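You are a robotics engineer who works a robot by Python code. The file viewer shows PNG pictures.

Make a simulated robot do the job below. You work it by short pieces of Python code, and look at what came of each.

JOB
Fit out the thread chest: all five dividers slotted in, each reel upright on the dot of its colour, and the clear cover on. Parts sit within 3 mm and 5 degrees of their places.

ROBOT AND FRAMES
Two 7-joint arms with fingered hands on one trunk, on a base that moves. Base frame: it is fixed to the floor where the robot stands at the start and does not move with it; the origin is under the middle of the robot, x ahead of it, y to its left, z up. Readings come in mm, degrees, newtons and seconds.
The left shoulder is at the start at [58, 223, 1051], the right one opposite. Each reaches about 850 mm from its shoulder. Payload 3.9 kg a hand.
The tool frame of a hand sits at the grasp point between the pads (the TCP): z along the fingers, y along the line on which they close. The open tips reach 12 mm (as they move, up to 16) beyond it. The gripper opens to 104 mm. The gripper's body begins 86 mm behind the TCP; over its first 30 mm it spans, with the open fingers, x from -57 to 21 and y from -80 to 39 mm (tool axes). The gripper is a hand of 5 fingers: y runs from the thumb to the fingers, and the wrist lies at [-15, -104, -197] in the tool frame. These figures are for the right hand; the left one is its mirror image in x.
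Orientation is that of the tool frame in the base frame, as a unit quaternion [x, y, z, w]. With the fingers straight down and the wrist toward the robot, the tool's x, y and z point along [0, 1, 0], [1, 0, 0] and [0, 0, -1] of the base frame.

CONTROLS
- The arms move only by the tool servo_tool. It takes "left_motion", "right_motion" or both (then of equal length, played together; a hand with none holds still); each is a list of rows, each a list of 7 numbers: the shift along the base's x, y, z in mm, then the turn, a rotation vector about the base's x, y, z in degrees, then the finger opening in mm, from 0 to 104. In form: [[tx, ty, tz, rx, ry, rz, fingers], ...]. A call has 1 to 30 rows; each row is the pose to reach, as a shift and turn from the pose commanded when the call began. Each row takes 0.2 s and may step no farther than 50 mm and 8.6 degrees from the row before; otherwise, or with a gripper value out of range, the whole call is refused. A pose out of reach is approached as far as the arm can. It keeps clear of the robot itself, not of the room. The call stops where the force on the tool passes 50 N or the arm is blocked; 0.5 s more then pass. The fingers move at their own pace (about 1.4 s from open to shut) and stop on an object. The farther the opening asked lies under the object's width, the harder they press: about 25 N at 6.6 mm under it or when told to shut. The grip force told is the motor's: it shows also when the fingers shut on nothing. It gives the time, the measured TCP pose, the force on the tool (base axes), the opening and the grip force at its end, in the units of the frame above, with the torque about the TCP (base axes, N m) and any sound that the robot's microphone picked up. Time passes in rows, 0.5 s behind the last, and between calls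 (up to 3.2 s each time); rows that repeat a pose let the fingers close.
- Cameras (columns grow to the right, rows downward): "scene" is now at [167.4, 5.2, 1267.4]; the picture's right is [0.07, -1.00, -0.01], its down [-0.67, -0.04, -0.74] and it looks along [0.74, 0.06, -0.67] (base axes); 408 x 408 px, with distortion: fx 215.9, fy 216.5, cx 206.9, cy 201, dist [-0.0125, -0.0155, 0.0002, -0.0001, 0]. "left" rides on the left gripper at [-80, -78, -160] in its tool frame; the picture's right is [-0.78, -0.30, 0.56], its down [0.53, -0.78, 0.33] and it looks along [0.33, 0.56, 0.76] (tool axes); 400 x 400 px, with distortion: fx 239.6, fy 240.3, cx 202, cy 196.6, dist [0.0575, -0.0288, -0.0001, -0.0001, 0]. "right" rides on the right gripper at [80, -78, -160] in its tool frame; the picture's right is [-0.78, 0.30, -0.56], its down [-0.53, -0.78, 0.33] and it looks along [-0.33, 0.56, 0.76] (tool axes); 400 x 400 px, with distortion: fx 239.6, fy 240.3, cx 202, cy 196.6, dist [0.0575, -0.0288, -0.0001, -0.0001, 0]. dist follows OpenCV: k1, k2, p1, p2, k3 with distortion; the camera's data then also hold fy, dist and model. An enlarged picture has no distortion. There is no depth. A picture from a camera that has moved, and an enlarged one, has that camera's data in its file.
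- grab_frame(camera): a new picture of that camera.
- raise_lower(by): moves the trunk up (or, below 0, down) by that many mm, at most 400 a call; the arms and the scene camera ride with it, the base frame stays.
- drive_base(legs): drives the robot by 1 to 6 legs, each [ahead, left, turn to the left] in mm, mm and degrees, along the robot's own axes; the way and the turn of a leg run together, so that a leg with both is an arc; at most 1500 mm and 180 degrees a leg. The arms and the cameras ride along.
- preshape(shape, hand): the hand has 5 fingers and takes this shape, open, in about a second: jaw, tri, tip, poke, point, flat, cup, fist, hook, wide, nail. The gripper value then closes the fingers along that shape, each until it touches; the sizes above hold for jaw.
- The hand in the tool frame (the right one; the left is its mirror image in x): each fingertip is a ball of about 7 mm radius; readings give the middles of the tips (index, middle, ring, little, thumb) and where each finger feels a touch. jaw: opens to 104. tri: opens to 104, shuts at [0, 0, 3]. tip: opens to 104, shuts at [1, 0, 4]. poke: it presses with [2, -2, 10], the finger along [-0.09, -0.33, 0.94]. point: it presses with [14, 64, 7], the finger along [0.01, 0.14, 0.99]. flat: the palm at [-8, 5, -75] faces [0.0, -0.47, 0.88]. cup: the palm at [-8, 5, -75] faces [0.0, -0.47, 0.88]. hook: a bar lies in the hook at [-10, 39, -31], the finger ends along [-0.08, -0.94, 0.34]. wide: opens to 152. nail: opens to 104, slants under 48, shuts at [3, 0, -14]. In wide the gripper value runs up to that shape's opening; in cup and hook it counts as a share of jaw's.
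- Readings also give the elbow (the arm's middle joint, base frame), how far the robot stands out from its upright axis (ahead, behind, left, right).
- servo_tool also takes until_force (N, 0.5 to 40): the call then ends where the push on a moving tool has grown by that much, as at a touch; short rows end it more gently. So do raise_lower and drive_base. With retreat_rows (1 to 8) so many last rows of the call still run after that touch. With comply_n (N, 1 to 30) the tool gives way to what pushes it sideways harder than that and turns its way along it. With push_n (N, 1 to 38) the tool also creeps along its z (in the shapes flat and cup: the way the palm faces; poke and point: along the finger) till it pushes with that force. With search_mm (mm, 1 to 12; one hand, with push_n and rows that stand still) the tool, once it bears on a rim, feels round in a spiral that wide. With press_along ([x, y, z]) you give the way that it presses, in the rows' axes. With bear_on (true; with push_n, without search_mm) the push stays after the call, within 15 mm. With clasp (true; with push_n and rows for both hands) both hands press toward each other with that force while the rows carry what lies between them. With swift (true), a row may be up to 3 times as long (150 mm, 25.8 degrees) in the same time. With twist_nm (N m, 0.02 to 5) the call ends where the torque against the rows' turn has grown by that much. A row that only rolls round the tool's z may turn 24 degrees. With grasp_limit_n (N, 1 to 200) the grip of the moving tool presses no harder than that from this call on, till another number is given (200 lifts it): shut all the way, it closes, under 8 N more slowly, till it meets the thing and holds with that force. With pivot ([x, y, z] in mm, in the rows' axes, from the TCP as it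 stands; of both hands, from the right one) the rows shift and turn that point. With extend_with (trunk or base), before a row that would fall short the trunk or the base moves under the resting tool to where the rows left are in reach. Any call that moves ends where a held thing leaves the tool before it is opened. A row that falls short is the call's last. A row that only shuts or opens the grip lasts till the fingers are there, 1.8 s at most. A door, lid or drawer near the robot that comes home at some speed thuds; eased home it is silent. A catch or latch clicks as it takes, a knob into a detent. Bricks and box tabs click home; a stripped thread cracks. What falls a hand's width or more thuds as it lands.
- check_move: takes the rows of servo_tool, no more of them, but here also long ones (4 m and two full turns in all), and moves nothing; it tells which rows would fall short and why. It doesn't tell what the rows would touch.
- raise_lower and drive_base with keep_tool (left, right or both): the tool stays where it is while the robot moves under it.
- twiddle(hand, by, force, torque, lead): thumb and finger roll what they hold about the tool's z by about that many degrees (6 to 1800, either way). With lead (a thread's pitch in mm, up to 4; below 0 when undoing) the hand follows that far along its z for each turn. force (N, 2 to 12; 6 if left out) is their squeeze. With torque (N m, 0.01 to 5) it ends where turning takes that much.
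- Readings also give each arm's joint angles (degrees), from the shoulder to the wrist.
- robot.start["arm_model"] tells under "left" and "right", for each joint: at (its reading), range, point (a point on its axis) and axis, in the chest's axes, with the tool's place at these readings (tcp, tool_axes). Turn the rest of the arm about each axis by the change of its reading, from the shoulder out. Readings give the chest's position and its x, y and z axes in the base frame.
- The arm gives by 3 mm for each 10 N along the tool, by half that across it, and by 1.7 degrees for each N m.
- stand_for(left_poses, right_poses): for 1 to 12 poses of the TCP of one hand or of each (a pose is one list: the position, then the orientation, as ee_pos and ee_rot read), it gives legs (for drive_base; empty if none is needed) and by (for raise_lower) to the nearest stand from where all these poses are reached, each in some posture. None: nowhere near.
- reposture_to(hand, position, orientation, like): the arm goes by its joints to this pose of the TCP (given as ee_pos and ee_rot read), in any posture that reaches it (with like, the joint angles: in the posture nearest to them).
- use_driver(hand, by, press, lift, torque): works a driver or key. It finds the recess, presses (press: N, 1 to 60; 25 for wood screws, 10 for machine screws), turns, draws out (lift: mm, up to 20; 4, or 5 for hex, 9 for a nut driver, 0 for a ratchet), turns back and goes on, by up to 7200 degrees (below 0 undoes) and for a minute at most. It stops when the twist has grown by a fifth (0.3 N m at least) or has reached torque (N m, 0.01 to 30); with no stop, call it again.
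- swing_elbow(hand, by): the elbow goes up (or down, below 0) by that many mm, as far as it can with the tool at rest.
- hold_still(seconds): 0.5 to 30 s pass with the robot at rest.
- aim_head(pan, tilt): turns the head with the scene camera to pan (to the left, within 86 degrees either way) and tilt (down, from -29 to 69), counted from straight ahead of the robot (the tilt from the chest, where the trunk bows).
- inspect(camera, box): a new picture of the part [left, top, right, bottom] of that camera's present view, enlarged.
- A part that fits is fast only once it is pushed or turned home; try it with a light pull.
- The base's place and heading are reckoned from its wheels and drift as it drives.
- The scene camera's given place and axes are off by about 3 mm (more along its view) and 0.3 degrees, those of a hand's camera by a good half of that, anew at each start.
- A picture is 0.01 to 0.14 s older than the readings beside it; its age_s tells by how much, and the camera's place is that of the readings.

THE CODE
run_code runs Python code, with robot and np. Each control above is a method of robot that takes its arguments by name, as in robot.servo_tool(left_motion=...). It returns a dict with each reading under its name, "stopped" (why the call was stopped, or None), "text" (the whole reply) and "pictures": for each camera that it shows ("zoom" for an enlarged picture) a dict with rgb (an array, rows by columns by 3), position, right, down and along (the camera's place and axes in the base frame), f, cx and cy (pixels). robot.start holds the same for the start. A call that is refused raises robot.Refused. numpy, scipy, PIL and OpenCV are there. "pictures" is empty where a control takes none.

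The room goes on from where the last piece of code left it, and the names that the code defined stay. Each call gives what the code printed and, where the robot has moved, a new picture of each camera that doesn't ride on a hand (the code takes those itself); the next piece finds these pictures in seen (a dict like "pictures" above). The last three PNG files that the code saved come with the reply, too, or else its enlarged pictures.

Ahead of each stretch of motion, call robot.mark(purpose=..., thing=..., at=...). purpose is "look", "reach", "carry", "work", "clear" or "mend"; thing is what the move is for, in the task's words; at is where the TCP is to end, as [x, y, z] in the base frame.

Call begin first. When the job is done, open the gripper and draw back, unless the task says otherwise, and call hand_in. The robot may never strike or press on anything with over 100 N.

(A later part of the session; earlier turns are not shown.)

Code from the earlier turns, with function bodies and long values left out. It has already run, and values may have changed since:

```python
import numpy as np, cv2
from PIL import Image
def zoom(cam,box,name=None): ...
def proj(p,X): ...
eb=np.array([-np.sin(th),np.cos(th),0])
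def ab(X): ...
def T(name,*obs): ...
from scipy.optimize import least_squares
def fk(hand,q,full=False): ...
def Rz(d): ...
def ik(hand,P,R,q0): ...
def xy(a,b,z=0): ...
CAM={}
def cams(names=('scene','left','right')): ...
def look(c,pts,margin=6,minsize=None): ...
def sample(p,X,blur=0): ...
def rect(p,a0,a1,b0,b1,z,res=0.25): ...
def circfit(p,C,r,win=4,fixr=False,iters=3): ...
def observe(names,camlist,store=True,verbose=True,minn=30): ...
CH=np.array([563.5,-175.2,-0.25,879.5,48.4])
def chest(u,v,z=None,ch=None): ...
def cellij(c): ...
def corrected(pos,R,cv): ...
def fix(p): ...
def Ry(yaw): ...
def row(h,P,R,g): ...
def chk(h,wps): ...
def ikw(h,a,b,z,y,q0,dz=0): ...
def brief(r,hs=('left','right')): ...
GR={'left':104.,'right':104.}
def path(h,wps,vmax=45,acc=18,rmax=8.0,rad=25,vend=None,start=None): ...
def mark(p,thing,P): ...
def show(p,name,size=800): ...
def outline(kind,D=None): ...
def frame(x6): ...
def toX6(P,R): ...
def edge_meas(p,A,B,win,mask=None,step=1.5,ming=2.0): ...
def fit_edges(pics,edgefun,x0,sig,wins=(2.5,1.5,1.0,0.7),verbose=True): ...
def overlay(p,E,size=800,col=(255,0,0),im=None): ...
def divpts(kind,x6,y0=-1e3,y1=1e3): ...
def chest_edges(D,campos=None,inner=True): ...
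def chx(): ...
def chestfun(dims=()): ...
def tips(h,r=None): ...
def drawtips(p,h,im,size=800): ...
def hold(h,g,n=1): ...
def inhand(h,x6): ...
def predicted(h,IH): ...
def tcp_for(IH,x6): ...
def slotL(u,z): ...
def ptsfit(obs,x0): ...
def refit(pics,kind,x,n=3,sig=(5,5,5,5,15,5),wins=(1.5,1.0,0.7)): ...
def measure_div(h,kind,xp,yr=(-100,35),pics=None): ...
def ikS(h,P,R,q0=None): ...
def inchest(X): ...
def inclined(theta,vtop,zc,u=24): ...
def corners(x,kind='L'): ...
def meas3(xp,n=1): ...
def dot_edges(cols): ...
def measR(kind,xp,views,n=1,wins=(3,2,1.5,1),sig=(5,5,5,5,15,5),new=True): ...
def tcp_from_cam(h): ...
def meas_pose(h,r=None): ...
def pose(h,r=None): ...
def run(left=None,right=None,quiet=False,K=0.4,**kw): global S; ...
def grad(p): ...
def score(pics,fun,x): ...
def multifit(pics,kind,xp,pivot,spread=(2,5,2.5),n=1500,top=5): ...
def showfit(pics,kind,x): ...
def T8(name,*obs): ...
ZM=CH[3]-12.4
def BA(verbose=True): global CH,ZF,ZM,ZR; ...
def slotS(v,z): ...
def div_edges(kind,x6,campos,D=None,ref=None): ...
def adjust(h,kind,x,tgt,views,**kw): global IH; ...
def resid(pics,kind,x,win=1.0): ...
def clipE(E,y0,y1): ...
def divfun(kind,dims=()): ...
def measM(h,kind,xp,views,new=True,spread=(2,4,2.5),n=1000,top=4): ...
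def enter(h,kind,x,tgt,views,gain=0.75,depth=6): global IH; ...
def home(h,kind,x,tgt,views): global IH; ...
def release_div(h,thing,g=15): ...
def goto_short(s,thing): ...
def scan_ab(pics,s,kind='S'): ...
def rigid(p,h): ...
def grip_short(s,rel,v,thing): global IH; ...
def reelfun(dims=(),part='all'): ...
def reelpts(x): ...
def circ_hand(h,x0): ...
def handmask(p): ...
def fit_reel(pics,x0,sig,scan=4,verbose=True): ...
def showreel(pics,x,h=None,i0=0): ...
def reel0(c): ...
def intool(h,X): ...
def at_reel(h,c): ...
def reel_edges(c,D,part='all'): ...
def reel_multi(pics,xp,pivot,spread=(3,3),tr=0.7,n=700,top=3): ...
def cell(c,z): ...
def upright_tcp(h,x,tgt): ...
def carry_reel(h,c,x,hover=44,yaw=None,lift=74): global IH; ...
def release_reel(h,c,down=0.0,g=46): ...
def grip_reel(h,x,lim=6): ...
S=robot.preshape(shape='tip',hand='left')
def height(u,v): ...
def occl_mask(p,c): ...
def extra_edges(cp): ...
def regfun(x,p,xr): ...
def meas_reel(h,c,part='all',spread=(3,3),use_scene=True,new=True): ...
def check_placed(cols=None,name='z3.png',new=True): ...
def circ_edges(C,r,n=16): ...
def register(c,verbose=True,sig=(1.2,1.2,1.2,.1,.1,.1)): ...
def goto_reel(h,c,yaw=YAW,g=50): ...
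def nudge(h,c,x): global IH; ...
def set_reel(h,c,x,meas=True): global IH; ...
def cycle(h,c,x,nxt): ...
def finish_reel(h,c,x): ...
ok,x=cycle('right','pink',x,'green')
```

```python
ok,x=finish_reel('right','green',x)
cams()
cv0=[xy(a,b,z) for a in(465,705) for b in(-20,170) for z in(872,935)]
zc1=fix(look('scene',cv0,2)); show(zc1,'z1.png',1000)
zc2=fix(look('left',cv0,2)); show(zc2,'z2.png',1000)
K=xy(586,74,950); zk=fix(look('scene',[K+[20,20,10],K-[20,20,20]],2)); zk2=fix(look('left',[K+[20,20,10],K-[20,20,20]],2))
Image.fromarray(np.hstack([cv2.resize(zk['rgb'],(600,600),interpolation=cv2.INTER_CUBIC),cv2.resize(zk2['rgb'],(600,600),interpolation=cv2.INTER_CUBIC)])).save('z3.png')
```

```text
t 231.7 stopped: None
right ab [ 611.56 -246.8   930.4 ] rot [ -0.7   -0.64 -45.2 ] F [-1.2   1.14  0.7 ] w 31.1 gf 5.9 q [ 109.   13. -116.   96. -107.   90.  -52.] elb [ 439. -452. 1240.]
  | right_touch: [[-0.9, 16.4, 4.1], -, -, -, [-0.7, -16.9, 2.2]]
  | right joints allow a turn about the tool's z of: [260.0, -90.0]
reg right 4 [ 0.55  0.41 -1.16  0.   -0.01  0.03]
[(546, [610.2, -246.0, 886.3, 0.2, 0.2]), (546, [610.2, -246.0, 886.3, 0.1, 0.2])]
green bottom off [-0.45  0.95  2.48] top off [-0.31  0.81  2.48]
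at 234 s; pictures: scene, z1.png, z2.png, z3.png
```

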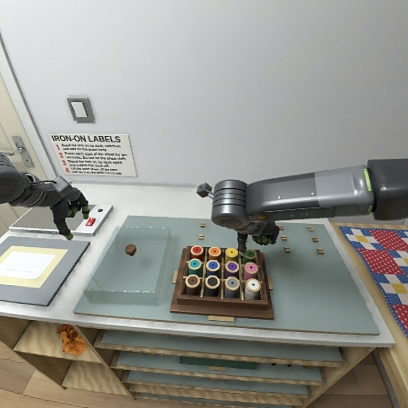

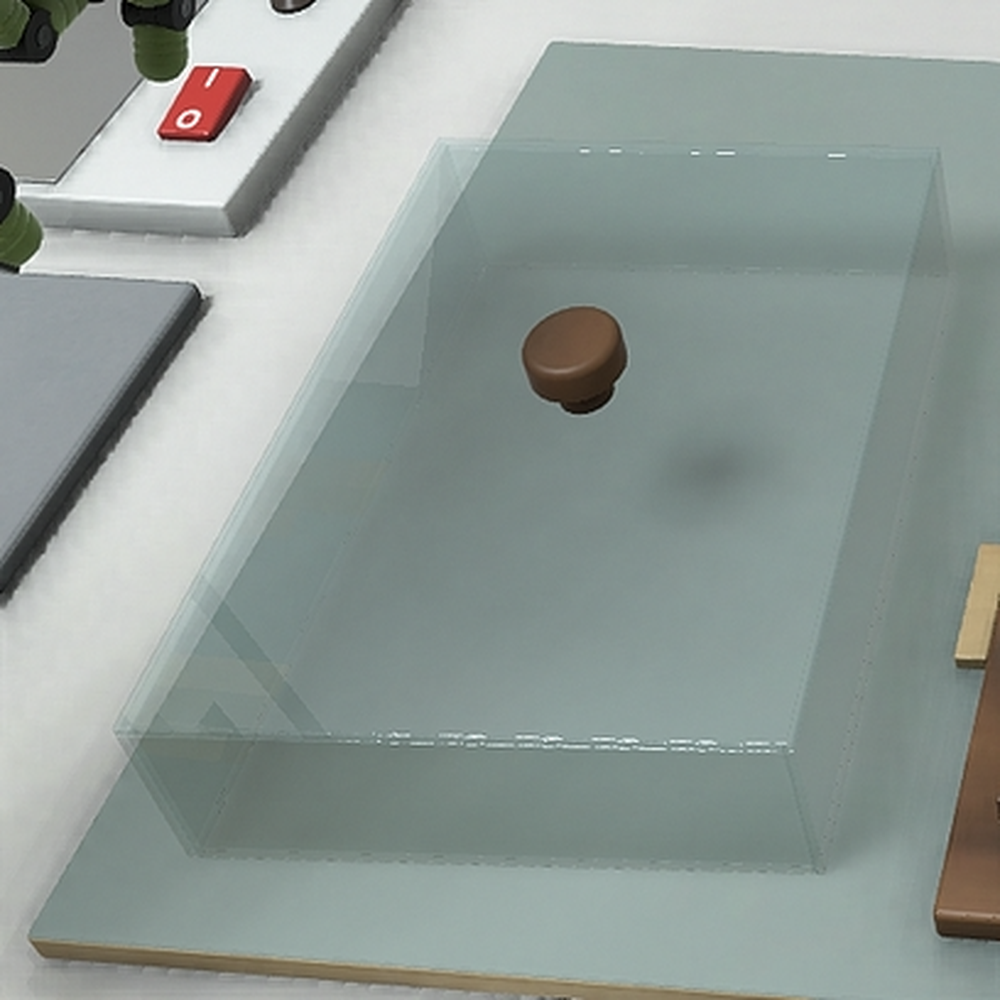

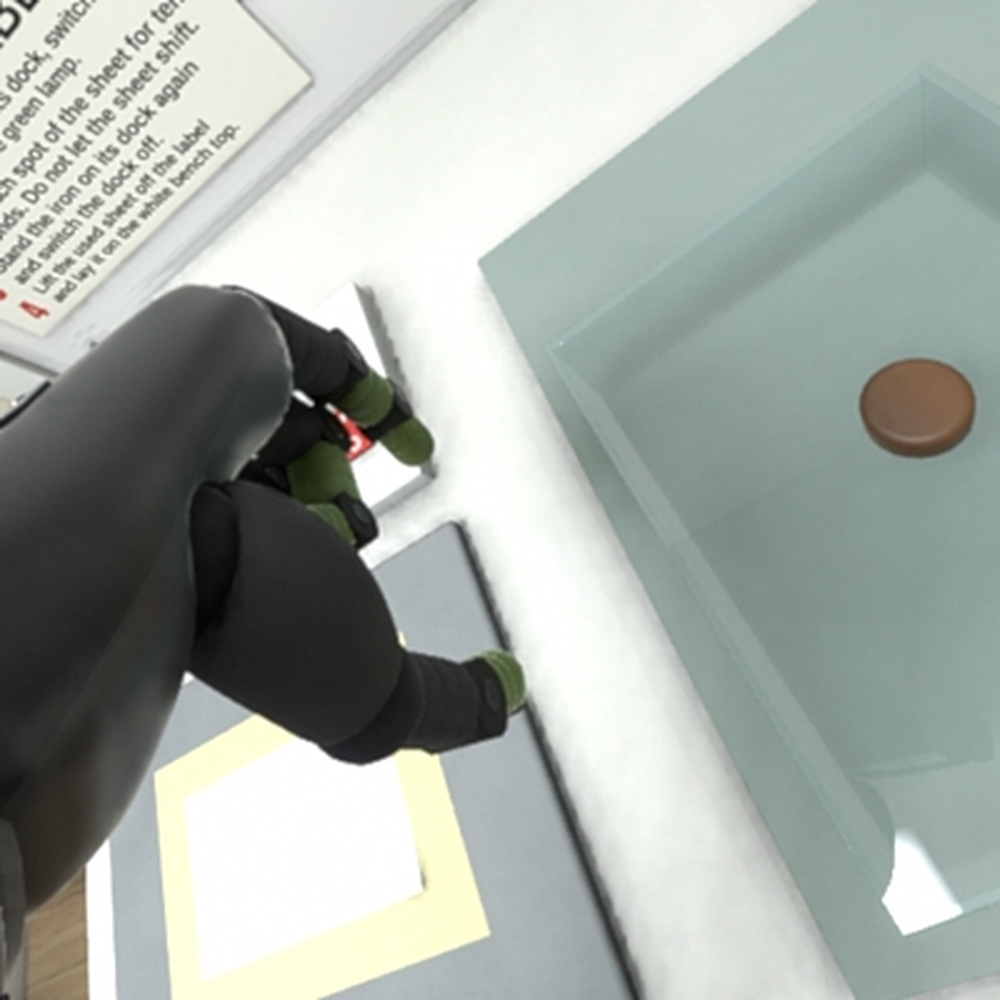

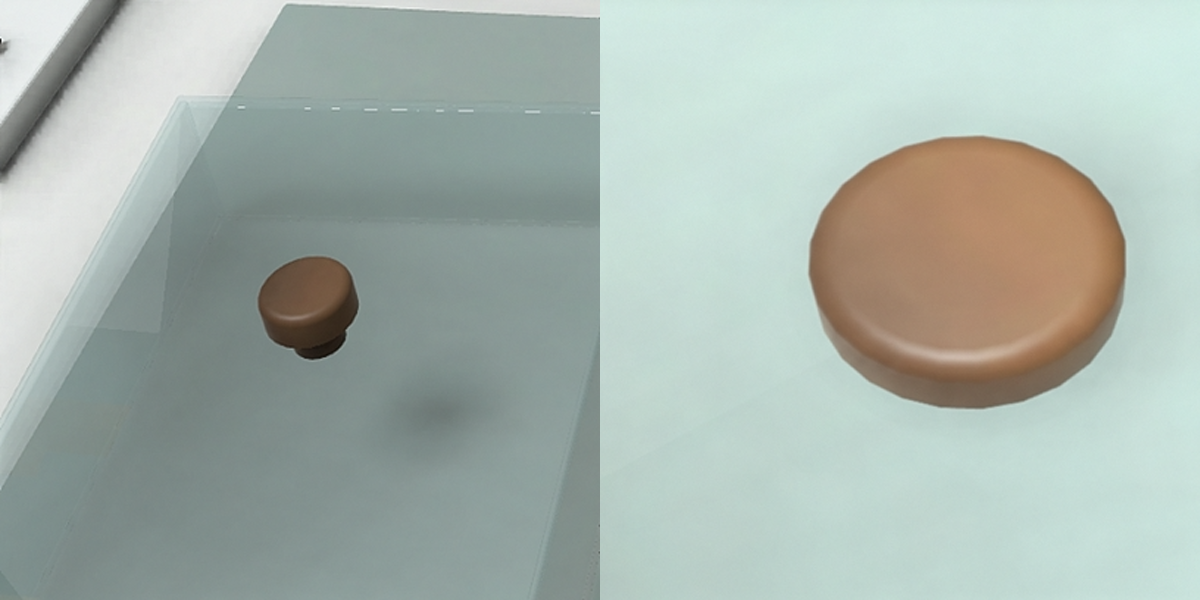

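```python
def px(p,uv,size): return (np.array(uv,float)+.5)*p['rgb'].shape[0]/size-.5
obs=[(zc1,(1,1,1),(438,138)),(zc1,(1,-1,1),(941,146)),(zc1,(-1,1,1),(114,732)),(zc1,(-1,-1,1),(791,754)),(zc1,(-1,1,0),(192,858)),(zc1,(-1,-1,0),(822,873)),(zc2,(1,1,1),(547,347)),(zc2,(1,-1,1),(925,62)),(zc2,(-1,1,1),(905,935))]
def f(q):
    P,R=frame([q[0],q[1],ZM,0,0,q[2]]); return np.concatenate([proj(p,P+R@(np.array(s)*q[3:6]))[0]-px(p,uv,1000) for p,s,uv in obs])
s=least_squares(f,[586,74,0,112,85,61]); print(s.x,s.fun.round(1),ZM)
CV=dict(hx=s.x[3],hy=s.x[4],H=s.x[5]); XC=np.array([s.x[0],s.x[1],ZM,0,0,s.x[2]])
KD=dict(kr=13,kt=83,kb=73,nr=7)
def knob_edges(c,D,H):
    E=[]; a0=np.arctan2(c[1],c[0]); d=np.hypot(c[0],c[1]); t=np.arccos(min(D['kr']/d,1))
    def arc(r,z,lo,hi,n):
        an=a0+np.linspace(lo,hi,n+1); k=r/np.cos((hi-lo)/n/2*0.8); P=np.c_[k*np.cos(an),k*np.sin(an),z+0*an]; return list(zip(P[:-1],P[1:]))
    E+=arc(D['kr']-0.5,D['kt']-1.2,t+0.15,2*np.pi-t-0.15,8)+arc(D['kr']-0.3,D['kb']+0.6,-t+0.15,t-0.15,7)
    for s_ in(-1,1):
        p=D['kr']*np.array([np.cos(a0+s_*t),np.sin(a0+s_*t)]); E.append(([*p,D['kb']+2],[*p,D['kt']-2]))
    if d/abs(c[2]-H)>0.7: E+=arc(D['nr'],H,-1.0,1.0,3)
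    return np.array(E,float)
def knobfun(dims=()):
    def f(x,p,xr):
        D=dict(KD); D.update({k:x[6+i] for i,k in enumerate(dims)}); P,R=frame(x); Pr,Rr=frame(xr)
        return knob_edges(Rr.T@(p['position']-Pr),D,CV['H'])@R.T+P
    return f
dims=('kr','kt','kb','nr'); xk=np.r_[XC,[KD[k] for k in dims]]
for k in range(3): xk=fit_edges([zk,zk2],knobfun(dims),xk,[3,3,.01,.01,.01,.01,2,3,3,2],wins=(3,2,1.2,.8),verbose=k==2)
Image.fromarray(np.hstack([overlay(p,knobfun(dims)(xk,p,xk),600) for p in (zk,zk2)])).save('z1.png')
for n,box in (('z2.png',[xy(475,160,933),xy(475,160,872),xy(500,130,933)]),('z3.png',[xy(475,-10,933),xy(475,-10,872),xy(500,20,933)])):
    z=look('scene',box,4); im=z['rgb'].astype(np.float32); im=np.clip((im-np.median(im,(0,1)))*3+128,0,255).astype(np.uint8); Image.fromarray(im).resize((800,800),Image.LANCZOS).save(n)
```

```text
[585.6   71.06   2.63 110.84  85.92  59.34] [ 1.7 -0.  -0.3  0.5  0.2  0.1  0.1 -1.5 -0.6 -0.1  0.7  1.1 -1.2  0.1
  0.1  1.2 -0.1  0.5] 871.8433589866372
fit [585.1   71.13 871.84  -0.     0.     2.63  13.97  85.1   72.25   6.5 ] n [41, 38] inl 0.85 med 0.12
at 234 s; pictures: z1.png, z2.png, z3.png
```

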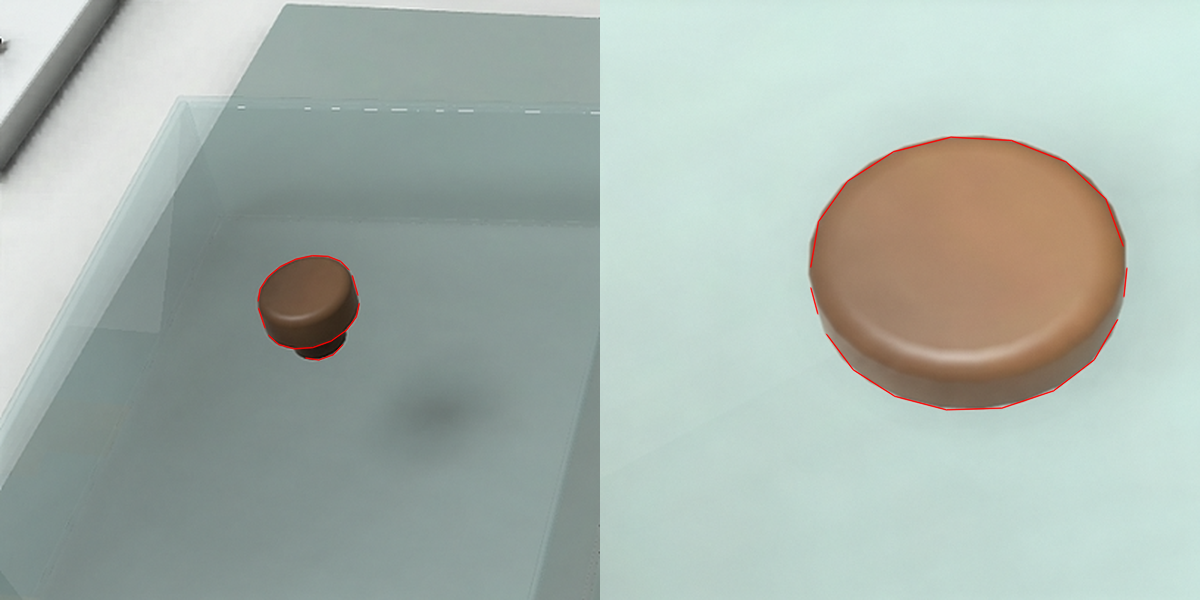

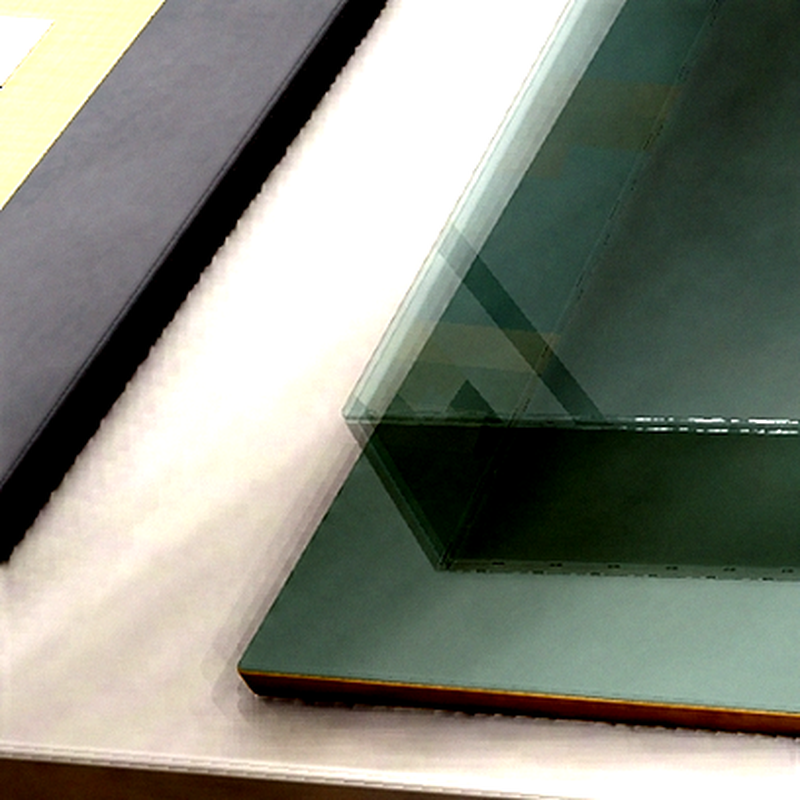

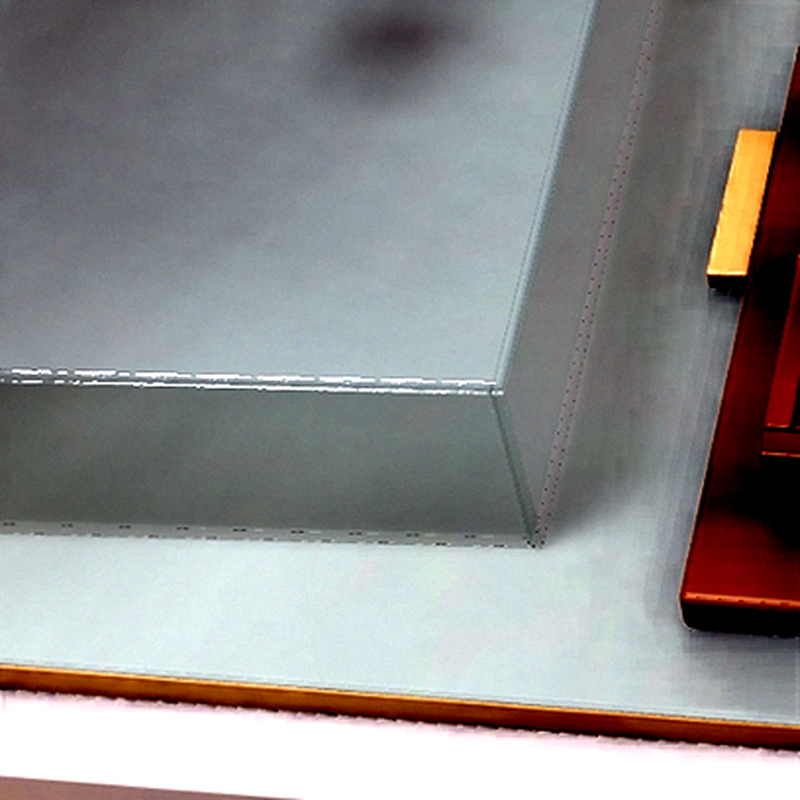

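```python
KD.update(kr=14,kt=85,kb=72.3,nr=6.5); XC[:2]=xk[:2]; KH=79.5
G=xy(XC[0]+0.5,XC[1],ZM+KH)
mark('reach','cover knob',G)
S=robot.preshape(shape='tri',hand='left'); GR['left']=104
P0,R0_=pose('right')
pR=path('right',[(P0+[0,0,15]-14*eb,R0_,50),(xy(570,-460,1040),Ry(-25),70)],vmax=40,acc=16,rad=20)
pL=path('left',[(G+[0,0,45],Ry(0),44),(G,Ry(0),44)],vmax=26,acc=12,vend=7,rad=25)
print(len(pL),len(pR)); run(left=pL,right=pR); print(S['left_fingertips'])
cams(); check_placed(new=False,name='z3.png')
def knobpts(x): P,R=frame(x); return np.array([(a,b,z) for a in(-22,22) for b in(-22,22) for z in(60,88)])@R.T+P
zk2=rigid(look('left',knobpts(XC),6),'left'); fun=knobfun()
g=np.arange(-4,4.1,0.5); b=max((score([zk2],fun,XC+[da,db,0,0,0,0]),da,db) for da in g for db in g)
xk=fit_edges([zk2],fun,XC+[b[1],b[2],0,0,0,0],[3,3,1,.01,.01,.01],wins=(1.5,1,.7))
print('knob in tool',intool('left',xy(xk[0],xk[1],xk[2]+KH)))
Image.fromarray(drawtips(zk2,'left',overlay(zk2,fun(xk,zk2,xk),600),600)).save('z1.png')
```

```text
8 8
t 237.9 stopped: None
left ab [586.91  71.19 952.3 ] rot [-0.05 -0.32  0.26] F [-0.35  0.22  0.8 ] w 42.9 gf 0.1 q [ 119.   57. -123.  118.   61.  -57.   72.] elb [ 302.  313. 1230.]
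right ab [ 570.31 -460.35 1038.9 ] rot [  0.09   0.07 -25.02] F [-0.92  0.1  -0.1 ] w 71.4 gf 0.2 q [ 129.   60. -118.  120. -110.   81.  -95.] elb [ 282. -668. 1256.]
  | left joints allow a turn about the tool's z of: [210.0, -140.0]
  | right joints allow a turn about the tool's z of: [290.0, -50.0]
[[-9.5, 28.7, 3.5], [8.9, 28.5, 4.2], [24.7, -6.6, -54.7], [36.4, -7.5, -62.1], [0.7, -29.6, 2.6]]
{'red': [0.6, -0.3], 'orange': [-0.6, -1.2], 'yellow': [-0.5, 0.5], 'green': [-1.5, -0.9], 'teal': [1.8, 0.2], 'blue': [0.4, 0.9], 'purple': [0.4, -0.4], 'pink': [0.4, 0.2], 'brown': [0.4, -0.6], 'black': [1.1, -0.3], 'grey': [0.6, 0.4], 'white': [-0.4, -0.7]}
fit [583.54  71.84 871.38  -0.     0.     2.63] n [38] inl 0.95 med 0.09
knob in tool [ 0.69 -2.59  0.84]
at 238 s; pictures: scene, z3.png, z1.png
```

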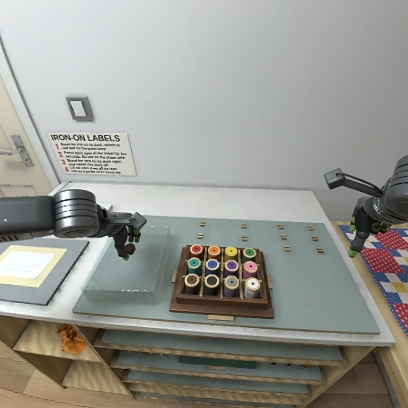

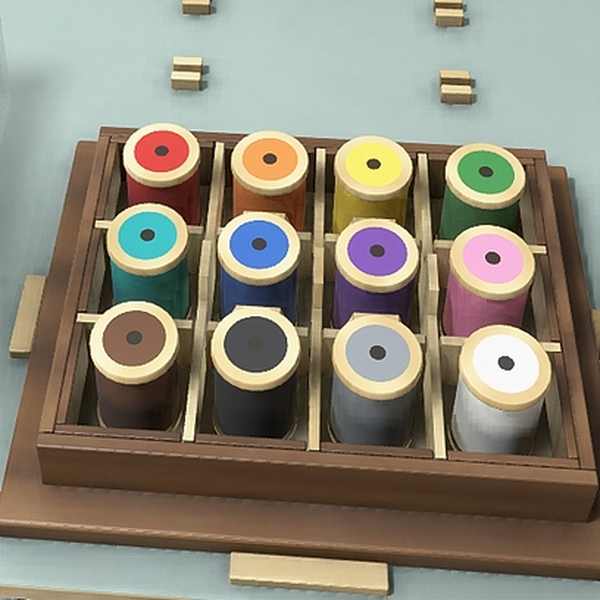

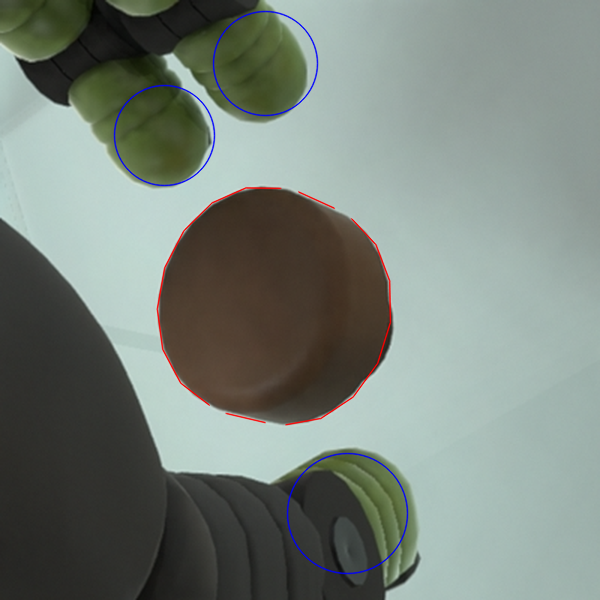

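```python
P0,R0_=pose('left'); P1=P0+R0_@np.array([0.6,-2.9,0.6])
run(left=[(P1,R0_,36),(P1,R0_,12)],grasp_limit_n=14,K=0.2); print(S['left_fingertips'])
CV=dict(hx=111,hy=87,H=59.5)
def cover_edges(D):
    hx,hy,H=D['hx'],D['hy'],D['H']; C=[(hx,hy),(hx,-hy),(-hx,-hy),(-hx,hy)]; E=[]
    for i in range(4):
        a,b=C[i],C[(i+1)%4]; E+=[([*a,H],[*b,H]),([*a,0],[*b,0]),([*a,0],[*a,H])]
    return np.array(E,float)
def coverfun(dims=()):
    def f(x,p,xr):
        D=dict(CV); D.update({k:x[6+i] for i,k in enumerate(dims)}); P,R=frame(x); return cover_edges(D)@R.T+P
    return f
def enh(p,k=3,size=1000):
    im=p['rgb'].astype(np.float32); lo=cv2.GaussianBlur(im,(0,0),12); im=np.clip(0.6*lo+50+(im-lo)*k,0,255).astype(np.uint8)
    return np.array(Image.fromarray(im).resize((size,size),Image.LANCZOS))
def coverpts(x): P,R=frame(x); return cover_edges(CV)[:,0]@R.T+P
cams(); zs=fix(look('scene',coverpts(XC),3)); zl=zoom('left',[60,0,400,400]); zl['cam']='left'; zl=rigid(zl,'left')
Image.fromarray(enh(zs)).save('z1.png'); Image.fromarray(overlay(zs,coverfun()(XC,zs,XC),1000,im=enh(zs))).save('z2.png')
Image.fromarray(overlay(zl,coverfun()(XC,zl,XC),1000,im=enh(zl))).save('z3.png')
```

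```text
t 239.4 stopped: None
left ab [583.78  72.25 953.6 ] rot [-0.05 -0.32  0.26] F [-0.47  0.79 -0.1 ] w 22.1 gf 14.2 q [ 119.   57. -123.  119.   60.  -57.   72.] elb [ 300.  320. 1233.]
  | left_touch: [[-6.6, 13.6, 3.5], [6.0, 13.3, 4.1], -, -, [-1.2, -12.1, 3.2]]
  | left joints allow a turn about the tool's z of: [210.0, -140.0]
[[-8.8, 18.4, 4.3], [8.1, 16.7, 3.4], [25.7, -6.6, -61.2], [36.1, -7.3, -66.4], [-0.2, -16.3, 1.5]]
at 239 s; pictures: scene, z1.png, z2.png, z3.png
```

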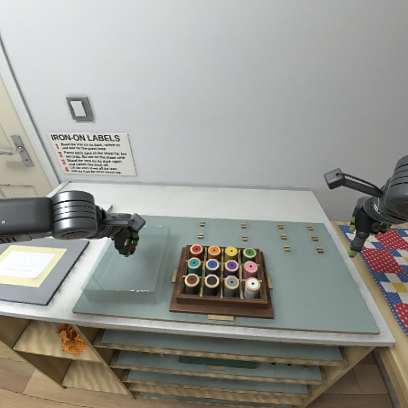

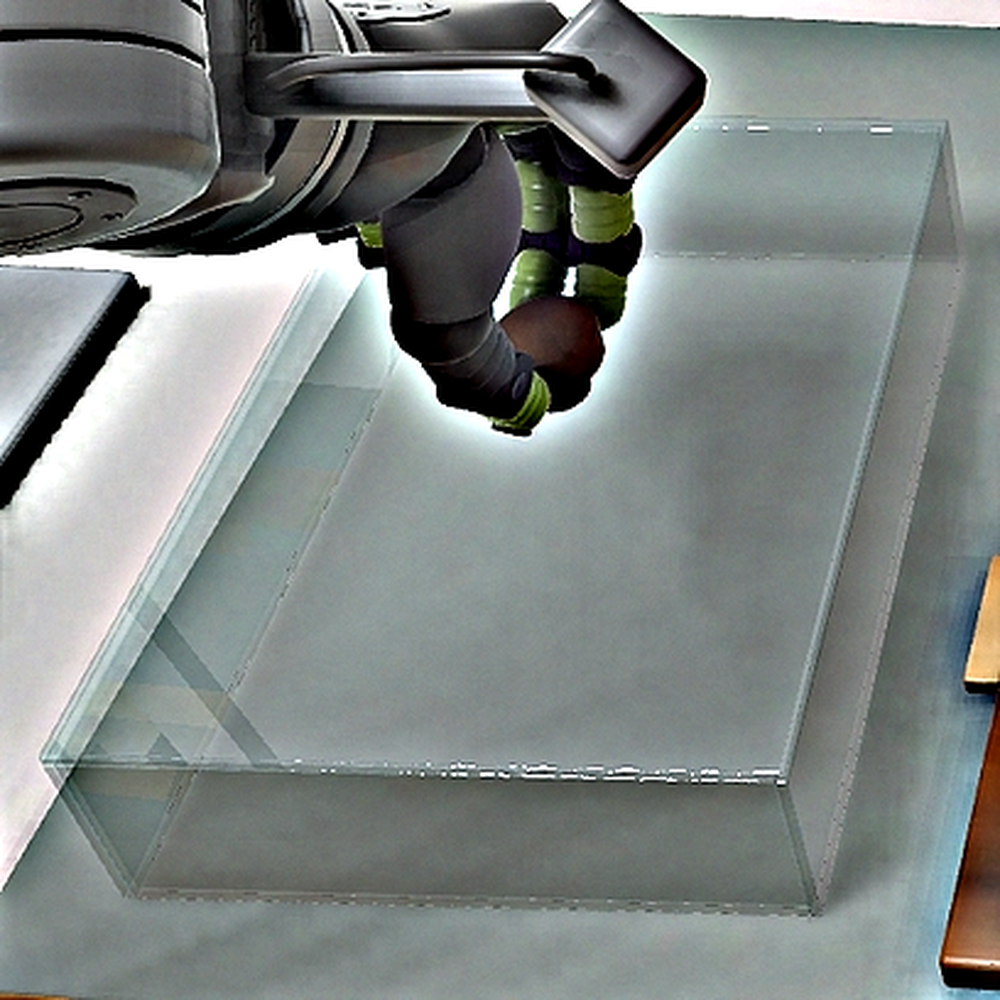

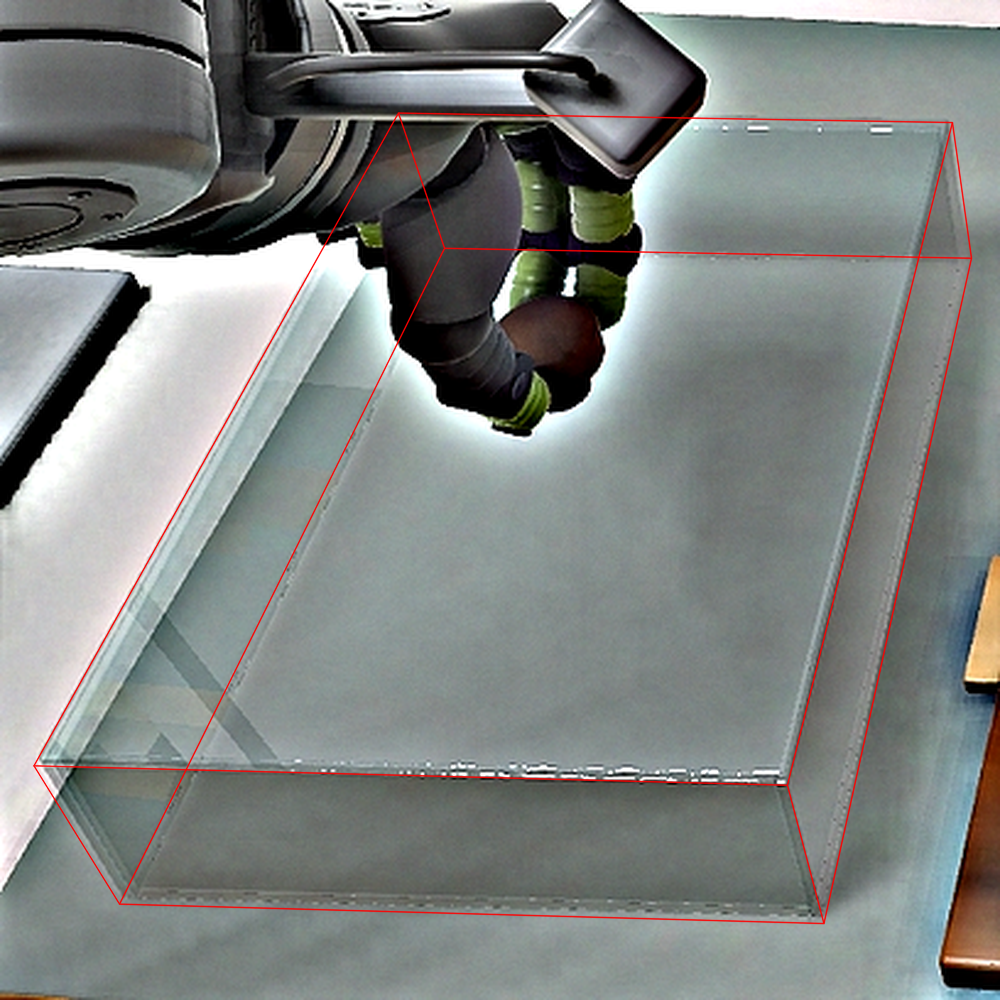

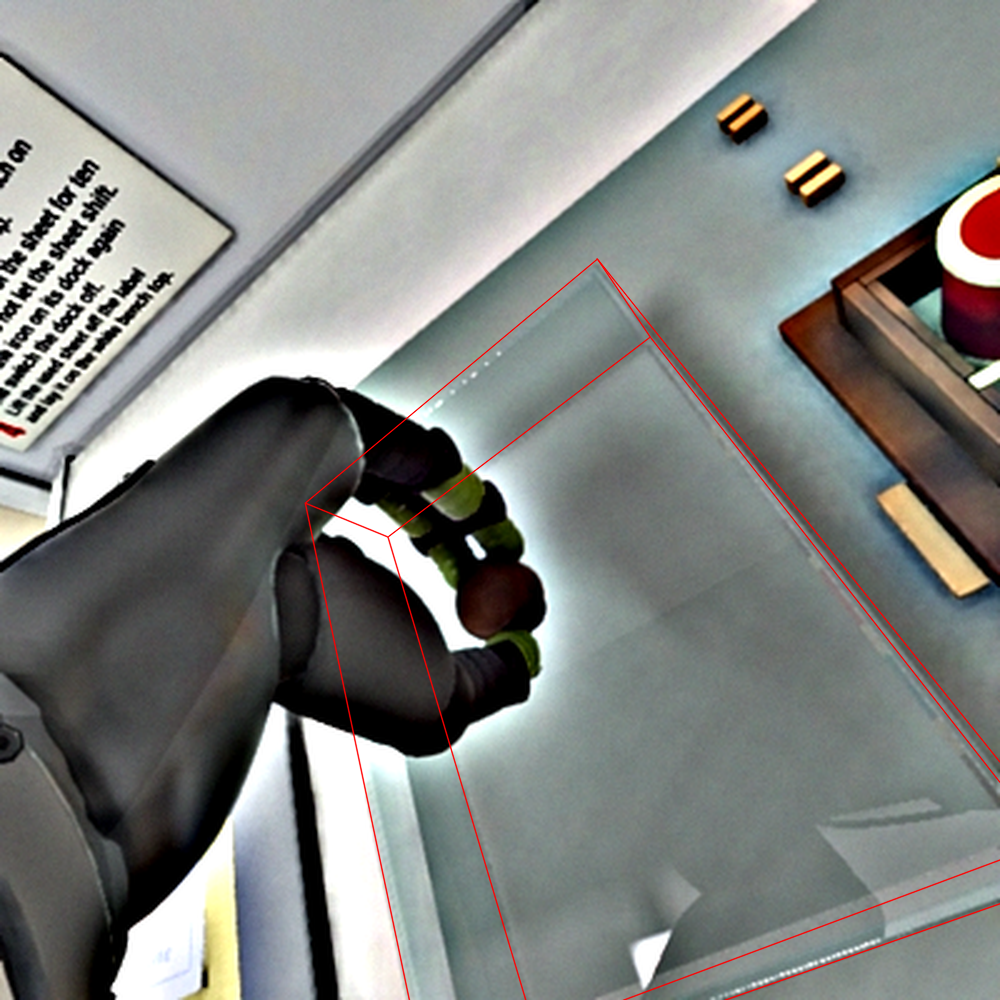

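```python
obs=[(zs,(1,-1,1),(948,120)),(zs,(-1,1,1),(42,762)),(zs,(-1,-1,1),(789,785)),(zs,(-1,1,0),(127,898)),(zs,(-1,-1,0),(820,917)),(zs,(1,-1,0),(965,255))]
def f(q):
    P,R=frame([q[0],q[1],q[6],0,0,q[2]]); return np.r_[np.concatenate([proj(p,P+R@(np.array(s)*q[3:6]))[0]-px(p,uv,1000) for p,s,uv in obs]),(q[6]-ZM-0.5)*2]
s=least_squares(f,[586,74,0,112,85,61,ZM]); print(s.x,s.fun.round(1))
CV=dict(hx=s.x[3],hy=s.x[4],H=s.x[5]); XC=np.array([s.x[0],s.x[1],s.x[6],0,0,s.x[2]])
tiles=[]
for sx,sy in ((-1,1),(-1,-1),(1,-1)):
    P,R=frame(XC); z=fix(look('scene',[P+R@[sx*CV['hx'],sy*CV['hy'],0],P+R@[sx*CV['hx'],sy*CV['hy'],60]],4)); tiles.append(z)
for i,z in enumerate(tiles):
    im=enh(z,3,1200); im2=overlay(z,coverfun()(XC,z,XC),1200,im=im.copy()); Image.fromarray(np.hstack([im[300:900,350:850],im2[300:900,350:850]]) if i else np.hstack([im[300:900,350:850],im2[300:900,350:850]])).save(f'z{i+1}.png')
```

```text
[586.11  71.11   2.77 110.9   85.91  58.13 872.34] [ 0.3  0.7  0.4  0.9 -1.4 -1.4 -0.4  0.5  0.5 -0.1  1.  -0.4 -0. ]
at 239 s; pictures: z1.png, z2.png, z3.png
```

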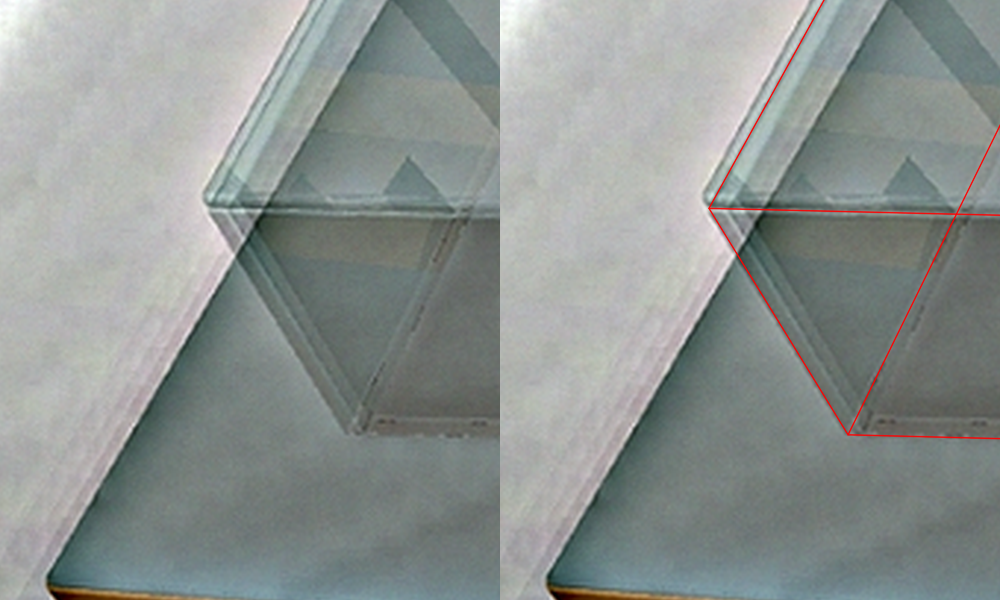

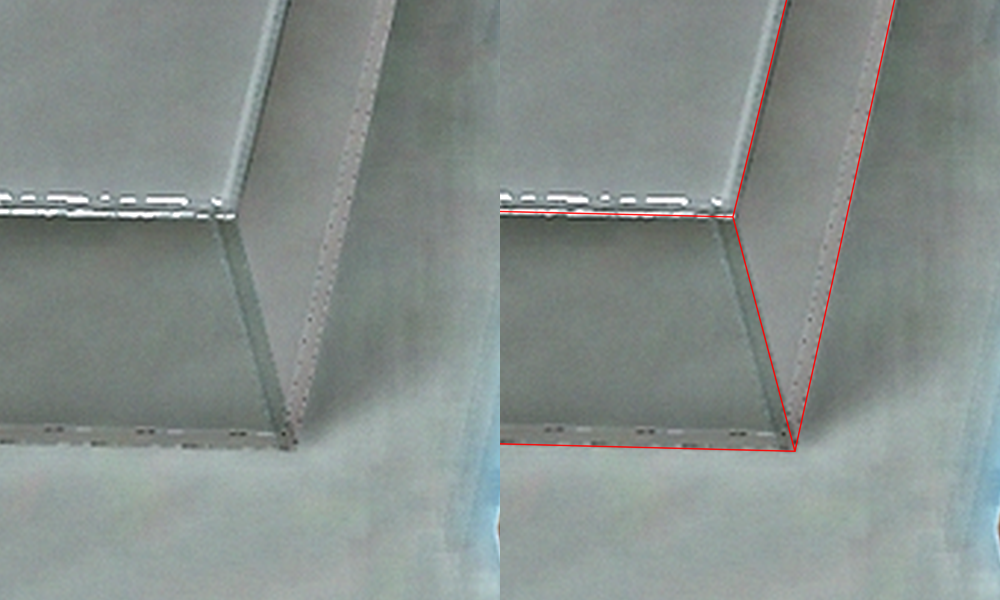

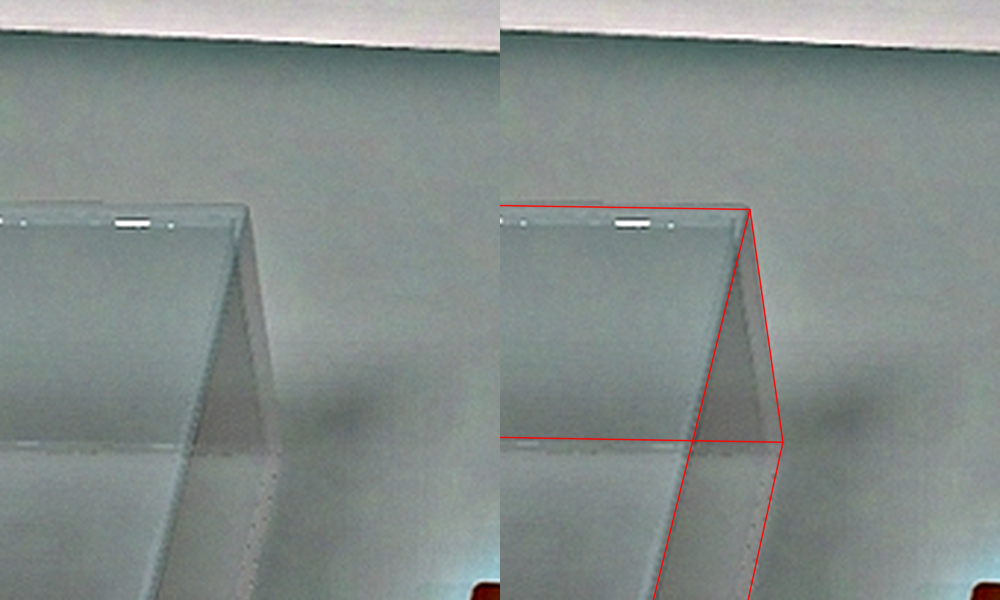

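```python
import inspect as _i
print(CV,XC,KD,CH)
print(S['text'])
print(pose('left'))
```

```text
{'hx': np.float64(110.90406863431684), 'hy': np.float64(85.90977462995079), 'H': np.float64(58.13012946395749)} [586.11  71.11 872.34   0.     0.     2.77] {'kr': 14, 'kt': 85, 'kb': 72.3, 'nr': 6.5} [ 562.54 -175.01    0.09  884.24   48.  ]
clock: 239.4
left_ee_pos: [529.8, 255.6, 953.6]
left_ee_rot: [0.581, 0.814, 0.002, 0.002]
left_wrist_force: [-0.7, 0.6, -0.1]
left_ft_torque: [0.01, -0.03, 0.01]
left_gripper_width: 22.1
left_grip_force: 14.2
left_shape: tri
left_fingertips: [[-8.8, 18.4, 4.3], [8.1, 16.7, 3.4], [25.7, -6.6, -61.2], [36.1, -7.3, -66.4], [-0.2, -16.3, 1.5]]
left_touch: [[-6.6, 13.6, 3.5], [6.0, 13.3, 4.1], -, -, [-1.2, -12.1, 3.2]]
left_joint angles: [119.0, 57.2, -123.1, 118.8, 60.4, -57.2, 72.3]
left_elbow: [181.4, 399.0, 1233.3]
right_ee_pos: [687.7, -253.0, 1039.0]
right_ee_rot: [0.745, 0.667, 0.0, -0.001]
right_wrist_force: [0.3, 0.5, 0.7]
right_ft_torque: [-0.01, -0.04, 0.0]
right_gripper_width: 71.4
right_grip_force: 0.1
right_shape: tip
right_fingertips: [[-0.3, 41.9, 3.8], [-8.4, -4.2, -46.7], [-24.7, -6.6, -56.0], [-35.8, -8.0, -62.1], [-0.3, -42.4, 2.4]]
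right_joint angles: [129.1, 59.6, -117.5, 119.7, -109.5, 80.6, -94.7]
right_elbow: [481.9, -542.6, 1255.9]
left joints allow a turn about the tool's z of: [210.0, -140.0]
trunk travel left (down, up): [-274.0, 118.0]
robot x, y, heading: [154.0, -129.5, 19.1]
stands out: [542.0, 382.0, 566.0, 571.0]
chest position: [136.9, -137.3, 1157.6]
chest axes: [[0.9434, 0.3274, -0.0529], [-0.3279, 0.9447, -0.0001], [0.0499, 0.0174, 0.9986]]
head pan, tilt: [4.1, 32.7]
(array([529.51, 255.08, 951.62]), array([[-0.32,  0.95,  0.  ],
       [ 0.95,  0.32,  0.  ],
       [-0.  ,  0.  , -1.  ]]))
at 239 s; pictures: none, as the robot has not moved
```

```python
P0,R0=pose('left')
print(ab(P0))
IHC=inhand('left',XC)
print(IHC)
tgt=[CH[0],CH[1],917,0,0,CH[2]-90]
r=tcp_for(IHC,tgt); print(r, ab(r[0]))
pc=cams(('scene','left'))
print(type(pc), pc.keys() if hasattr(pc,'keys') else None)
show(pc['scene'],'z1.png',900)
show(pc['left'],'z2.png',900)
import dis
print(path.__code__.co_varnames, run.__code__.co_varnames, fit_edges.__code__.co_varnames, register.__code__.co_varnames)
```

```text
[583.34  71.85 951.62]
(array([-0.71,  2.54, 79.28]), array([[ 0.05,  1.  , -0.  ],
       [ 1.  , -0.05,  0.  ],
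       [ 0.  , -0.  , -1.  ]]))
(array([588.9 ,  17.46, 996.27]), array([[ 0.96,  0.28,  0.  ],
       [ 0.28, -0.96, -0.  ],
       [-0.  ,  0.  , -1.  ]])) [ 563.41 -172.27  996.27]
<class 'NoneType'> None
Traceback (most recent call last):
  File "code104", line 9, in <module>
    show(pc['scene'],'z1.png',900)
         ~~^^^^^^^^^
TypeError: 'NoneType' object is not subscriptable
at 239 s; pictures: none, as the robot has not moved
```

```python
print(CAM.keys())
show(CAM['scene'],'z1.png',900)
show(CAM['left'],'z2.png',900)
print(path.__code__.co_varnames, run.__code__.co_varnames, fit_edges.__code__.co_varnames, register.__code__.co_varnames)
import dis
dis.dis(run)
```

```text
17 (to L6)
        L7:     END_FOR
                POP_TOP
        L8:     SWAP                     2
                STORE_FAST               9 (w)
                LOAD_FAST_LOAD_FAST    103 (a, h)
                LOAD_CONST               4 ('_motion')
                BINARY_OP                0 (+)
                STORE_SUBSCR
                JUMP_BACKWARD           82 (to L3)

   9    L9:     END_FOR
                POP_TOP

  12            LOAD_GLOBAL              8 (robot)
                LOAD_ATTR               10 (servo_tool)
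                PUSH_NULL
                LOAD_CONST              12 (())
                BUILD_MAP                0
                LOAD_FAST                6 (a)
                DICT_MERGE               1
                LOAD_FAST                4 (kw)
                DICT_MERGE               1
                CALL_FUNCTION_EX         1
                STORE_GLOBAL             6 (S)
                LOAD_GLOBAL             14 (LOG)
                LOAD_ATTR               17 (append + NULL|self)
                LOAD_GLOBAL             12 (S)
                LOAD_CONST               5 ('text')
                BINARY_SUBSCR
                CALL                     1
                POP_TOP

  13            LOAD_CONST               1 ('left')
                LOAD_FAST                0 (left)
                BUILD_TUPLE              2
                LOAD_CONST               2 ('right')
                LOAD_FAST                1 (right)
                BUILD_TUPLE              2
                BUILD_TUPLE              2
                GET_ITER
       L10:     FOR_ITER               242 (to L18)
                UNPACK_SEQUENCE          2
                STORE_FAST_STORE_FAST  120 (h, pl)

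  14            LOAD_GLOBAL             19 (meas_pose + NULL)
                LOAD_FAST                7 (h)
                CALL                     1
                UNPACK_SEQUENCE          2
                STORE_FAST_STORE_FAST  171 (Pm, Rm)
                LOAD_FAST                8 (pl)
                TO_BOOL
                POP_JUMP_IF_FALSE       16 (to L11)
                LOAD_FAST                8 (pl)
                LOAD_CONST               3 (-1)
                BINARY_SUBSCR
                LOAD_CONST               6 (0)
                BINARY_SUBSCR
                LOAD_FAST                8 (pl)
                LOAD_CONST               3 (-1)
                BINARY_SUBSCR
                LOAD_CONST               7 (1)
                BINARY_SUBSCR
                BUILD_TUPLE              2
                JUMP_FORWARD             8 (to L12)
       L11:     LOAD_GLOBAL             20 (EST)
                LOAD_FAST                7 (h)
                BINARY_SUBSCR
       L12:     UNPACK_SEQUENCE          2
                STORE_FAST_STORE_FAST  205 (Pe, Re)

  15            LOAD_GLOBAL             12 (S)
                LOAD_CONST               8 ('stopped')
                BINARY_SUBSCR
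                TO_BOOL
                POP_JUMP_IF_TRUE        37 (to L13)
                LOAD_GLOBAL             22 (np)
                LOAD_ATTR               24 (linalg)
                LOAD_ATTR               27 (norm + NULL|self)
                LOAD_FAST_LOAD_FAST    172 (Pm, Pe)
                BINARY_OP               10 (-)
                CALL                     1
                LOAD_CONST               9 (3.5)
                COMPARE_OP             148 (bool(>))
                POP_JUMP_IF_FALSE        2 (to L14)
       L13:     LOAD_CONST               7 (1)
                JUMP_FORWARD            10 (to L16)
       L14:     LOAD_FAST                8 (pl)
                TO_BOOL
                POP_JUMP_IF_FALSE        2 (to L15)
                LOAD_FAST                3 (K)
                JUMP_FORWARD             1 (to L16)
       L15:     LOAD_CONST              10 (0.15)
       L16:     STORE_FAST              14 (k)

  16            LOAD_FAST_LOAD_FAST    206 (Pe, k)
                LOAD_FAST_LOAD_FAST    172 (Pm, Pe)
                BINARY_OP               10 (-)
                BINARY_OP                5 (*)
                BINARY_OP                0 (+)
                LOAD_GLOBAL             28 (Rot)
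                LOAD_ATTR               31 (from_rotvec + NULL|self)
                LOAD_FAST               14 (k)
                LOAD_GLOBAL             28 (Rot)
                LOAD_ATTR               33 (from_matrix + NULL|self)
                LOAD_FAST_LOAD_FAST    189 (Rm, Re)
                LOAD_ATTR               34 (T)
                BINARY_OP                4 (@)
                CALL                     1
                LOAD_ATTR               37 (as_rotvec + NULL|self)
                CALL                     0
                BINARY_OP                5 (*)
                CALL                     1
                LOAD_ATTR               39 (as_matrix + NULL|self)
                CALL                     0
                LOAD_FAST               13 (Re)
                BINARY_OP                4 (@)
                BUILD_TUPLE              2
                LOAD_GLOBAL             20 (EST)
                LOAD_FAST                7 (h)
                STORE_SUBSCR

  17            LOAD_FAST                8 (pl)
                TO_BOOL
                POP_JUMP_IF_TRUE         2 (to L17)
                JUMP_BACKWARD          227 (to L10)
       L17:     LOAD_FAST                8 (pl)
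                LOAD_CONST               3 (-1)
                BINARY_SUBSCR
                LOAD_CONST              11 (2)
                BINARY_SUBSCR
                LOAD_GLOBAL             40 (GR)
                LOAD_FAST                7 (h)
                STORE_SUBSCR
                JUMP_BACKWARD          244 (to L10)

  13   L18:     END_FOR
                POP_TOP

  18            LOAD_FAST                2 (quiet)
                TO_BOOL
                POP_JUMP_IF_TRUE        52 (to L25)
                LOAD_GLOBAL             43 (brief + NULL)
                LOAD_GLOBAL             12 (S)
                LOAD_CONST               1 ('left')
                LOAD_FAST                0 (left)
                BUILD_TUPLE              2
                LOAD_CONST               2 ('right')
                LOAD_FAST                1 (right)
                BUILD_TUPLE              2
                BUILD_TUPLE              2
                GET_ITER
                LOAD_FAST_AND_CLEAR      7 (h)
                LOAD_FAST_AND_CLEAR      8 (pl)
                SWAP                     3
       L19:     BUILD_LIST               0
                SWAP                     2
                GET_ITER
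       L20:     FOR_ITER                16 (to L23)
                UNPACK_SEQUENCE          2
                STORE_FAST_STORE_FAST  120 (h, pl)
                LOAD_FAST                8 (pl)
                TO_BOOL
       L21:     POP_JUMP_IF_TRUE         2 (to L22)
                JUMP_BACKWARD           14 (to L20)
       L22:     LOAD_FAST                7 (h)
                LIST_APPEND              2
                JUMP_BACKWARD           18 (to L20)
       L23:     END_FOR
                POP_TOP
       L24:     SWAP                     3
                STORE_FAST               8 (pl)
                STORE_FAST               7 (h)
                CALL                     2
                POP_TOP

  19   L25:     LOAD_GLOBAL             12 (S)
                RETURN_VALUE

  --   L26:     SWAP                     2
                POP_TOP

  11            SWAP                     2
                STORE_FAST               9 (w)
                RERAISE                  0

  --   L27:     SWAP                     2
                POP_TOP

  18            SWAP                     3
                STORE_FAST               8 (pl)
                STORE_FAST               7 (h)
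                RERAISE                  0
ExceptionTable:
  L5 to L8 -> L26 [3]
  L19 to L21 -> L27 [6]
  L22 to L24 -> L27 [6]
at 239 s; pictures: z1.png, z2.png
```

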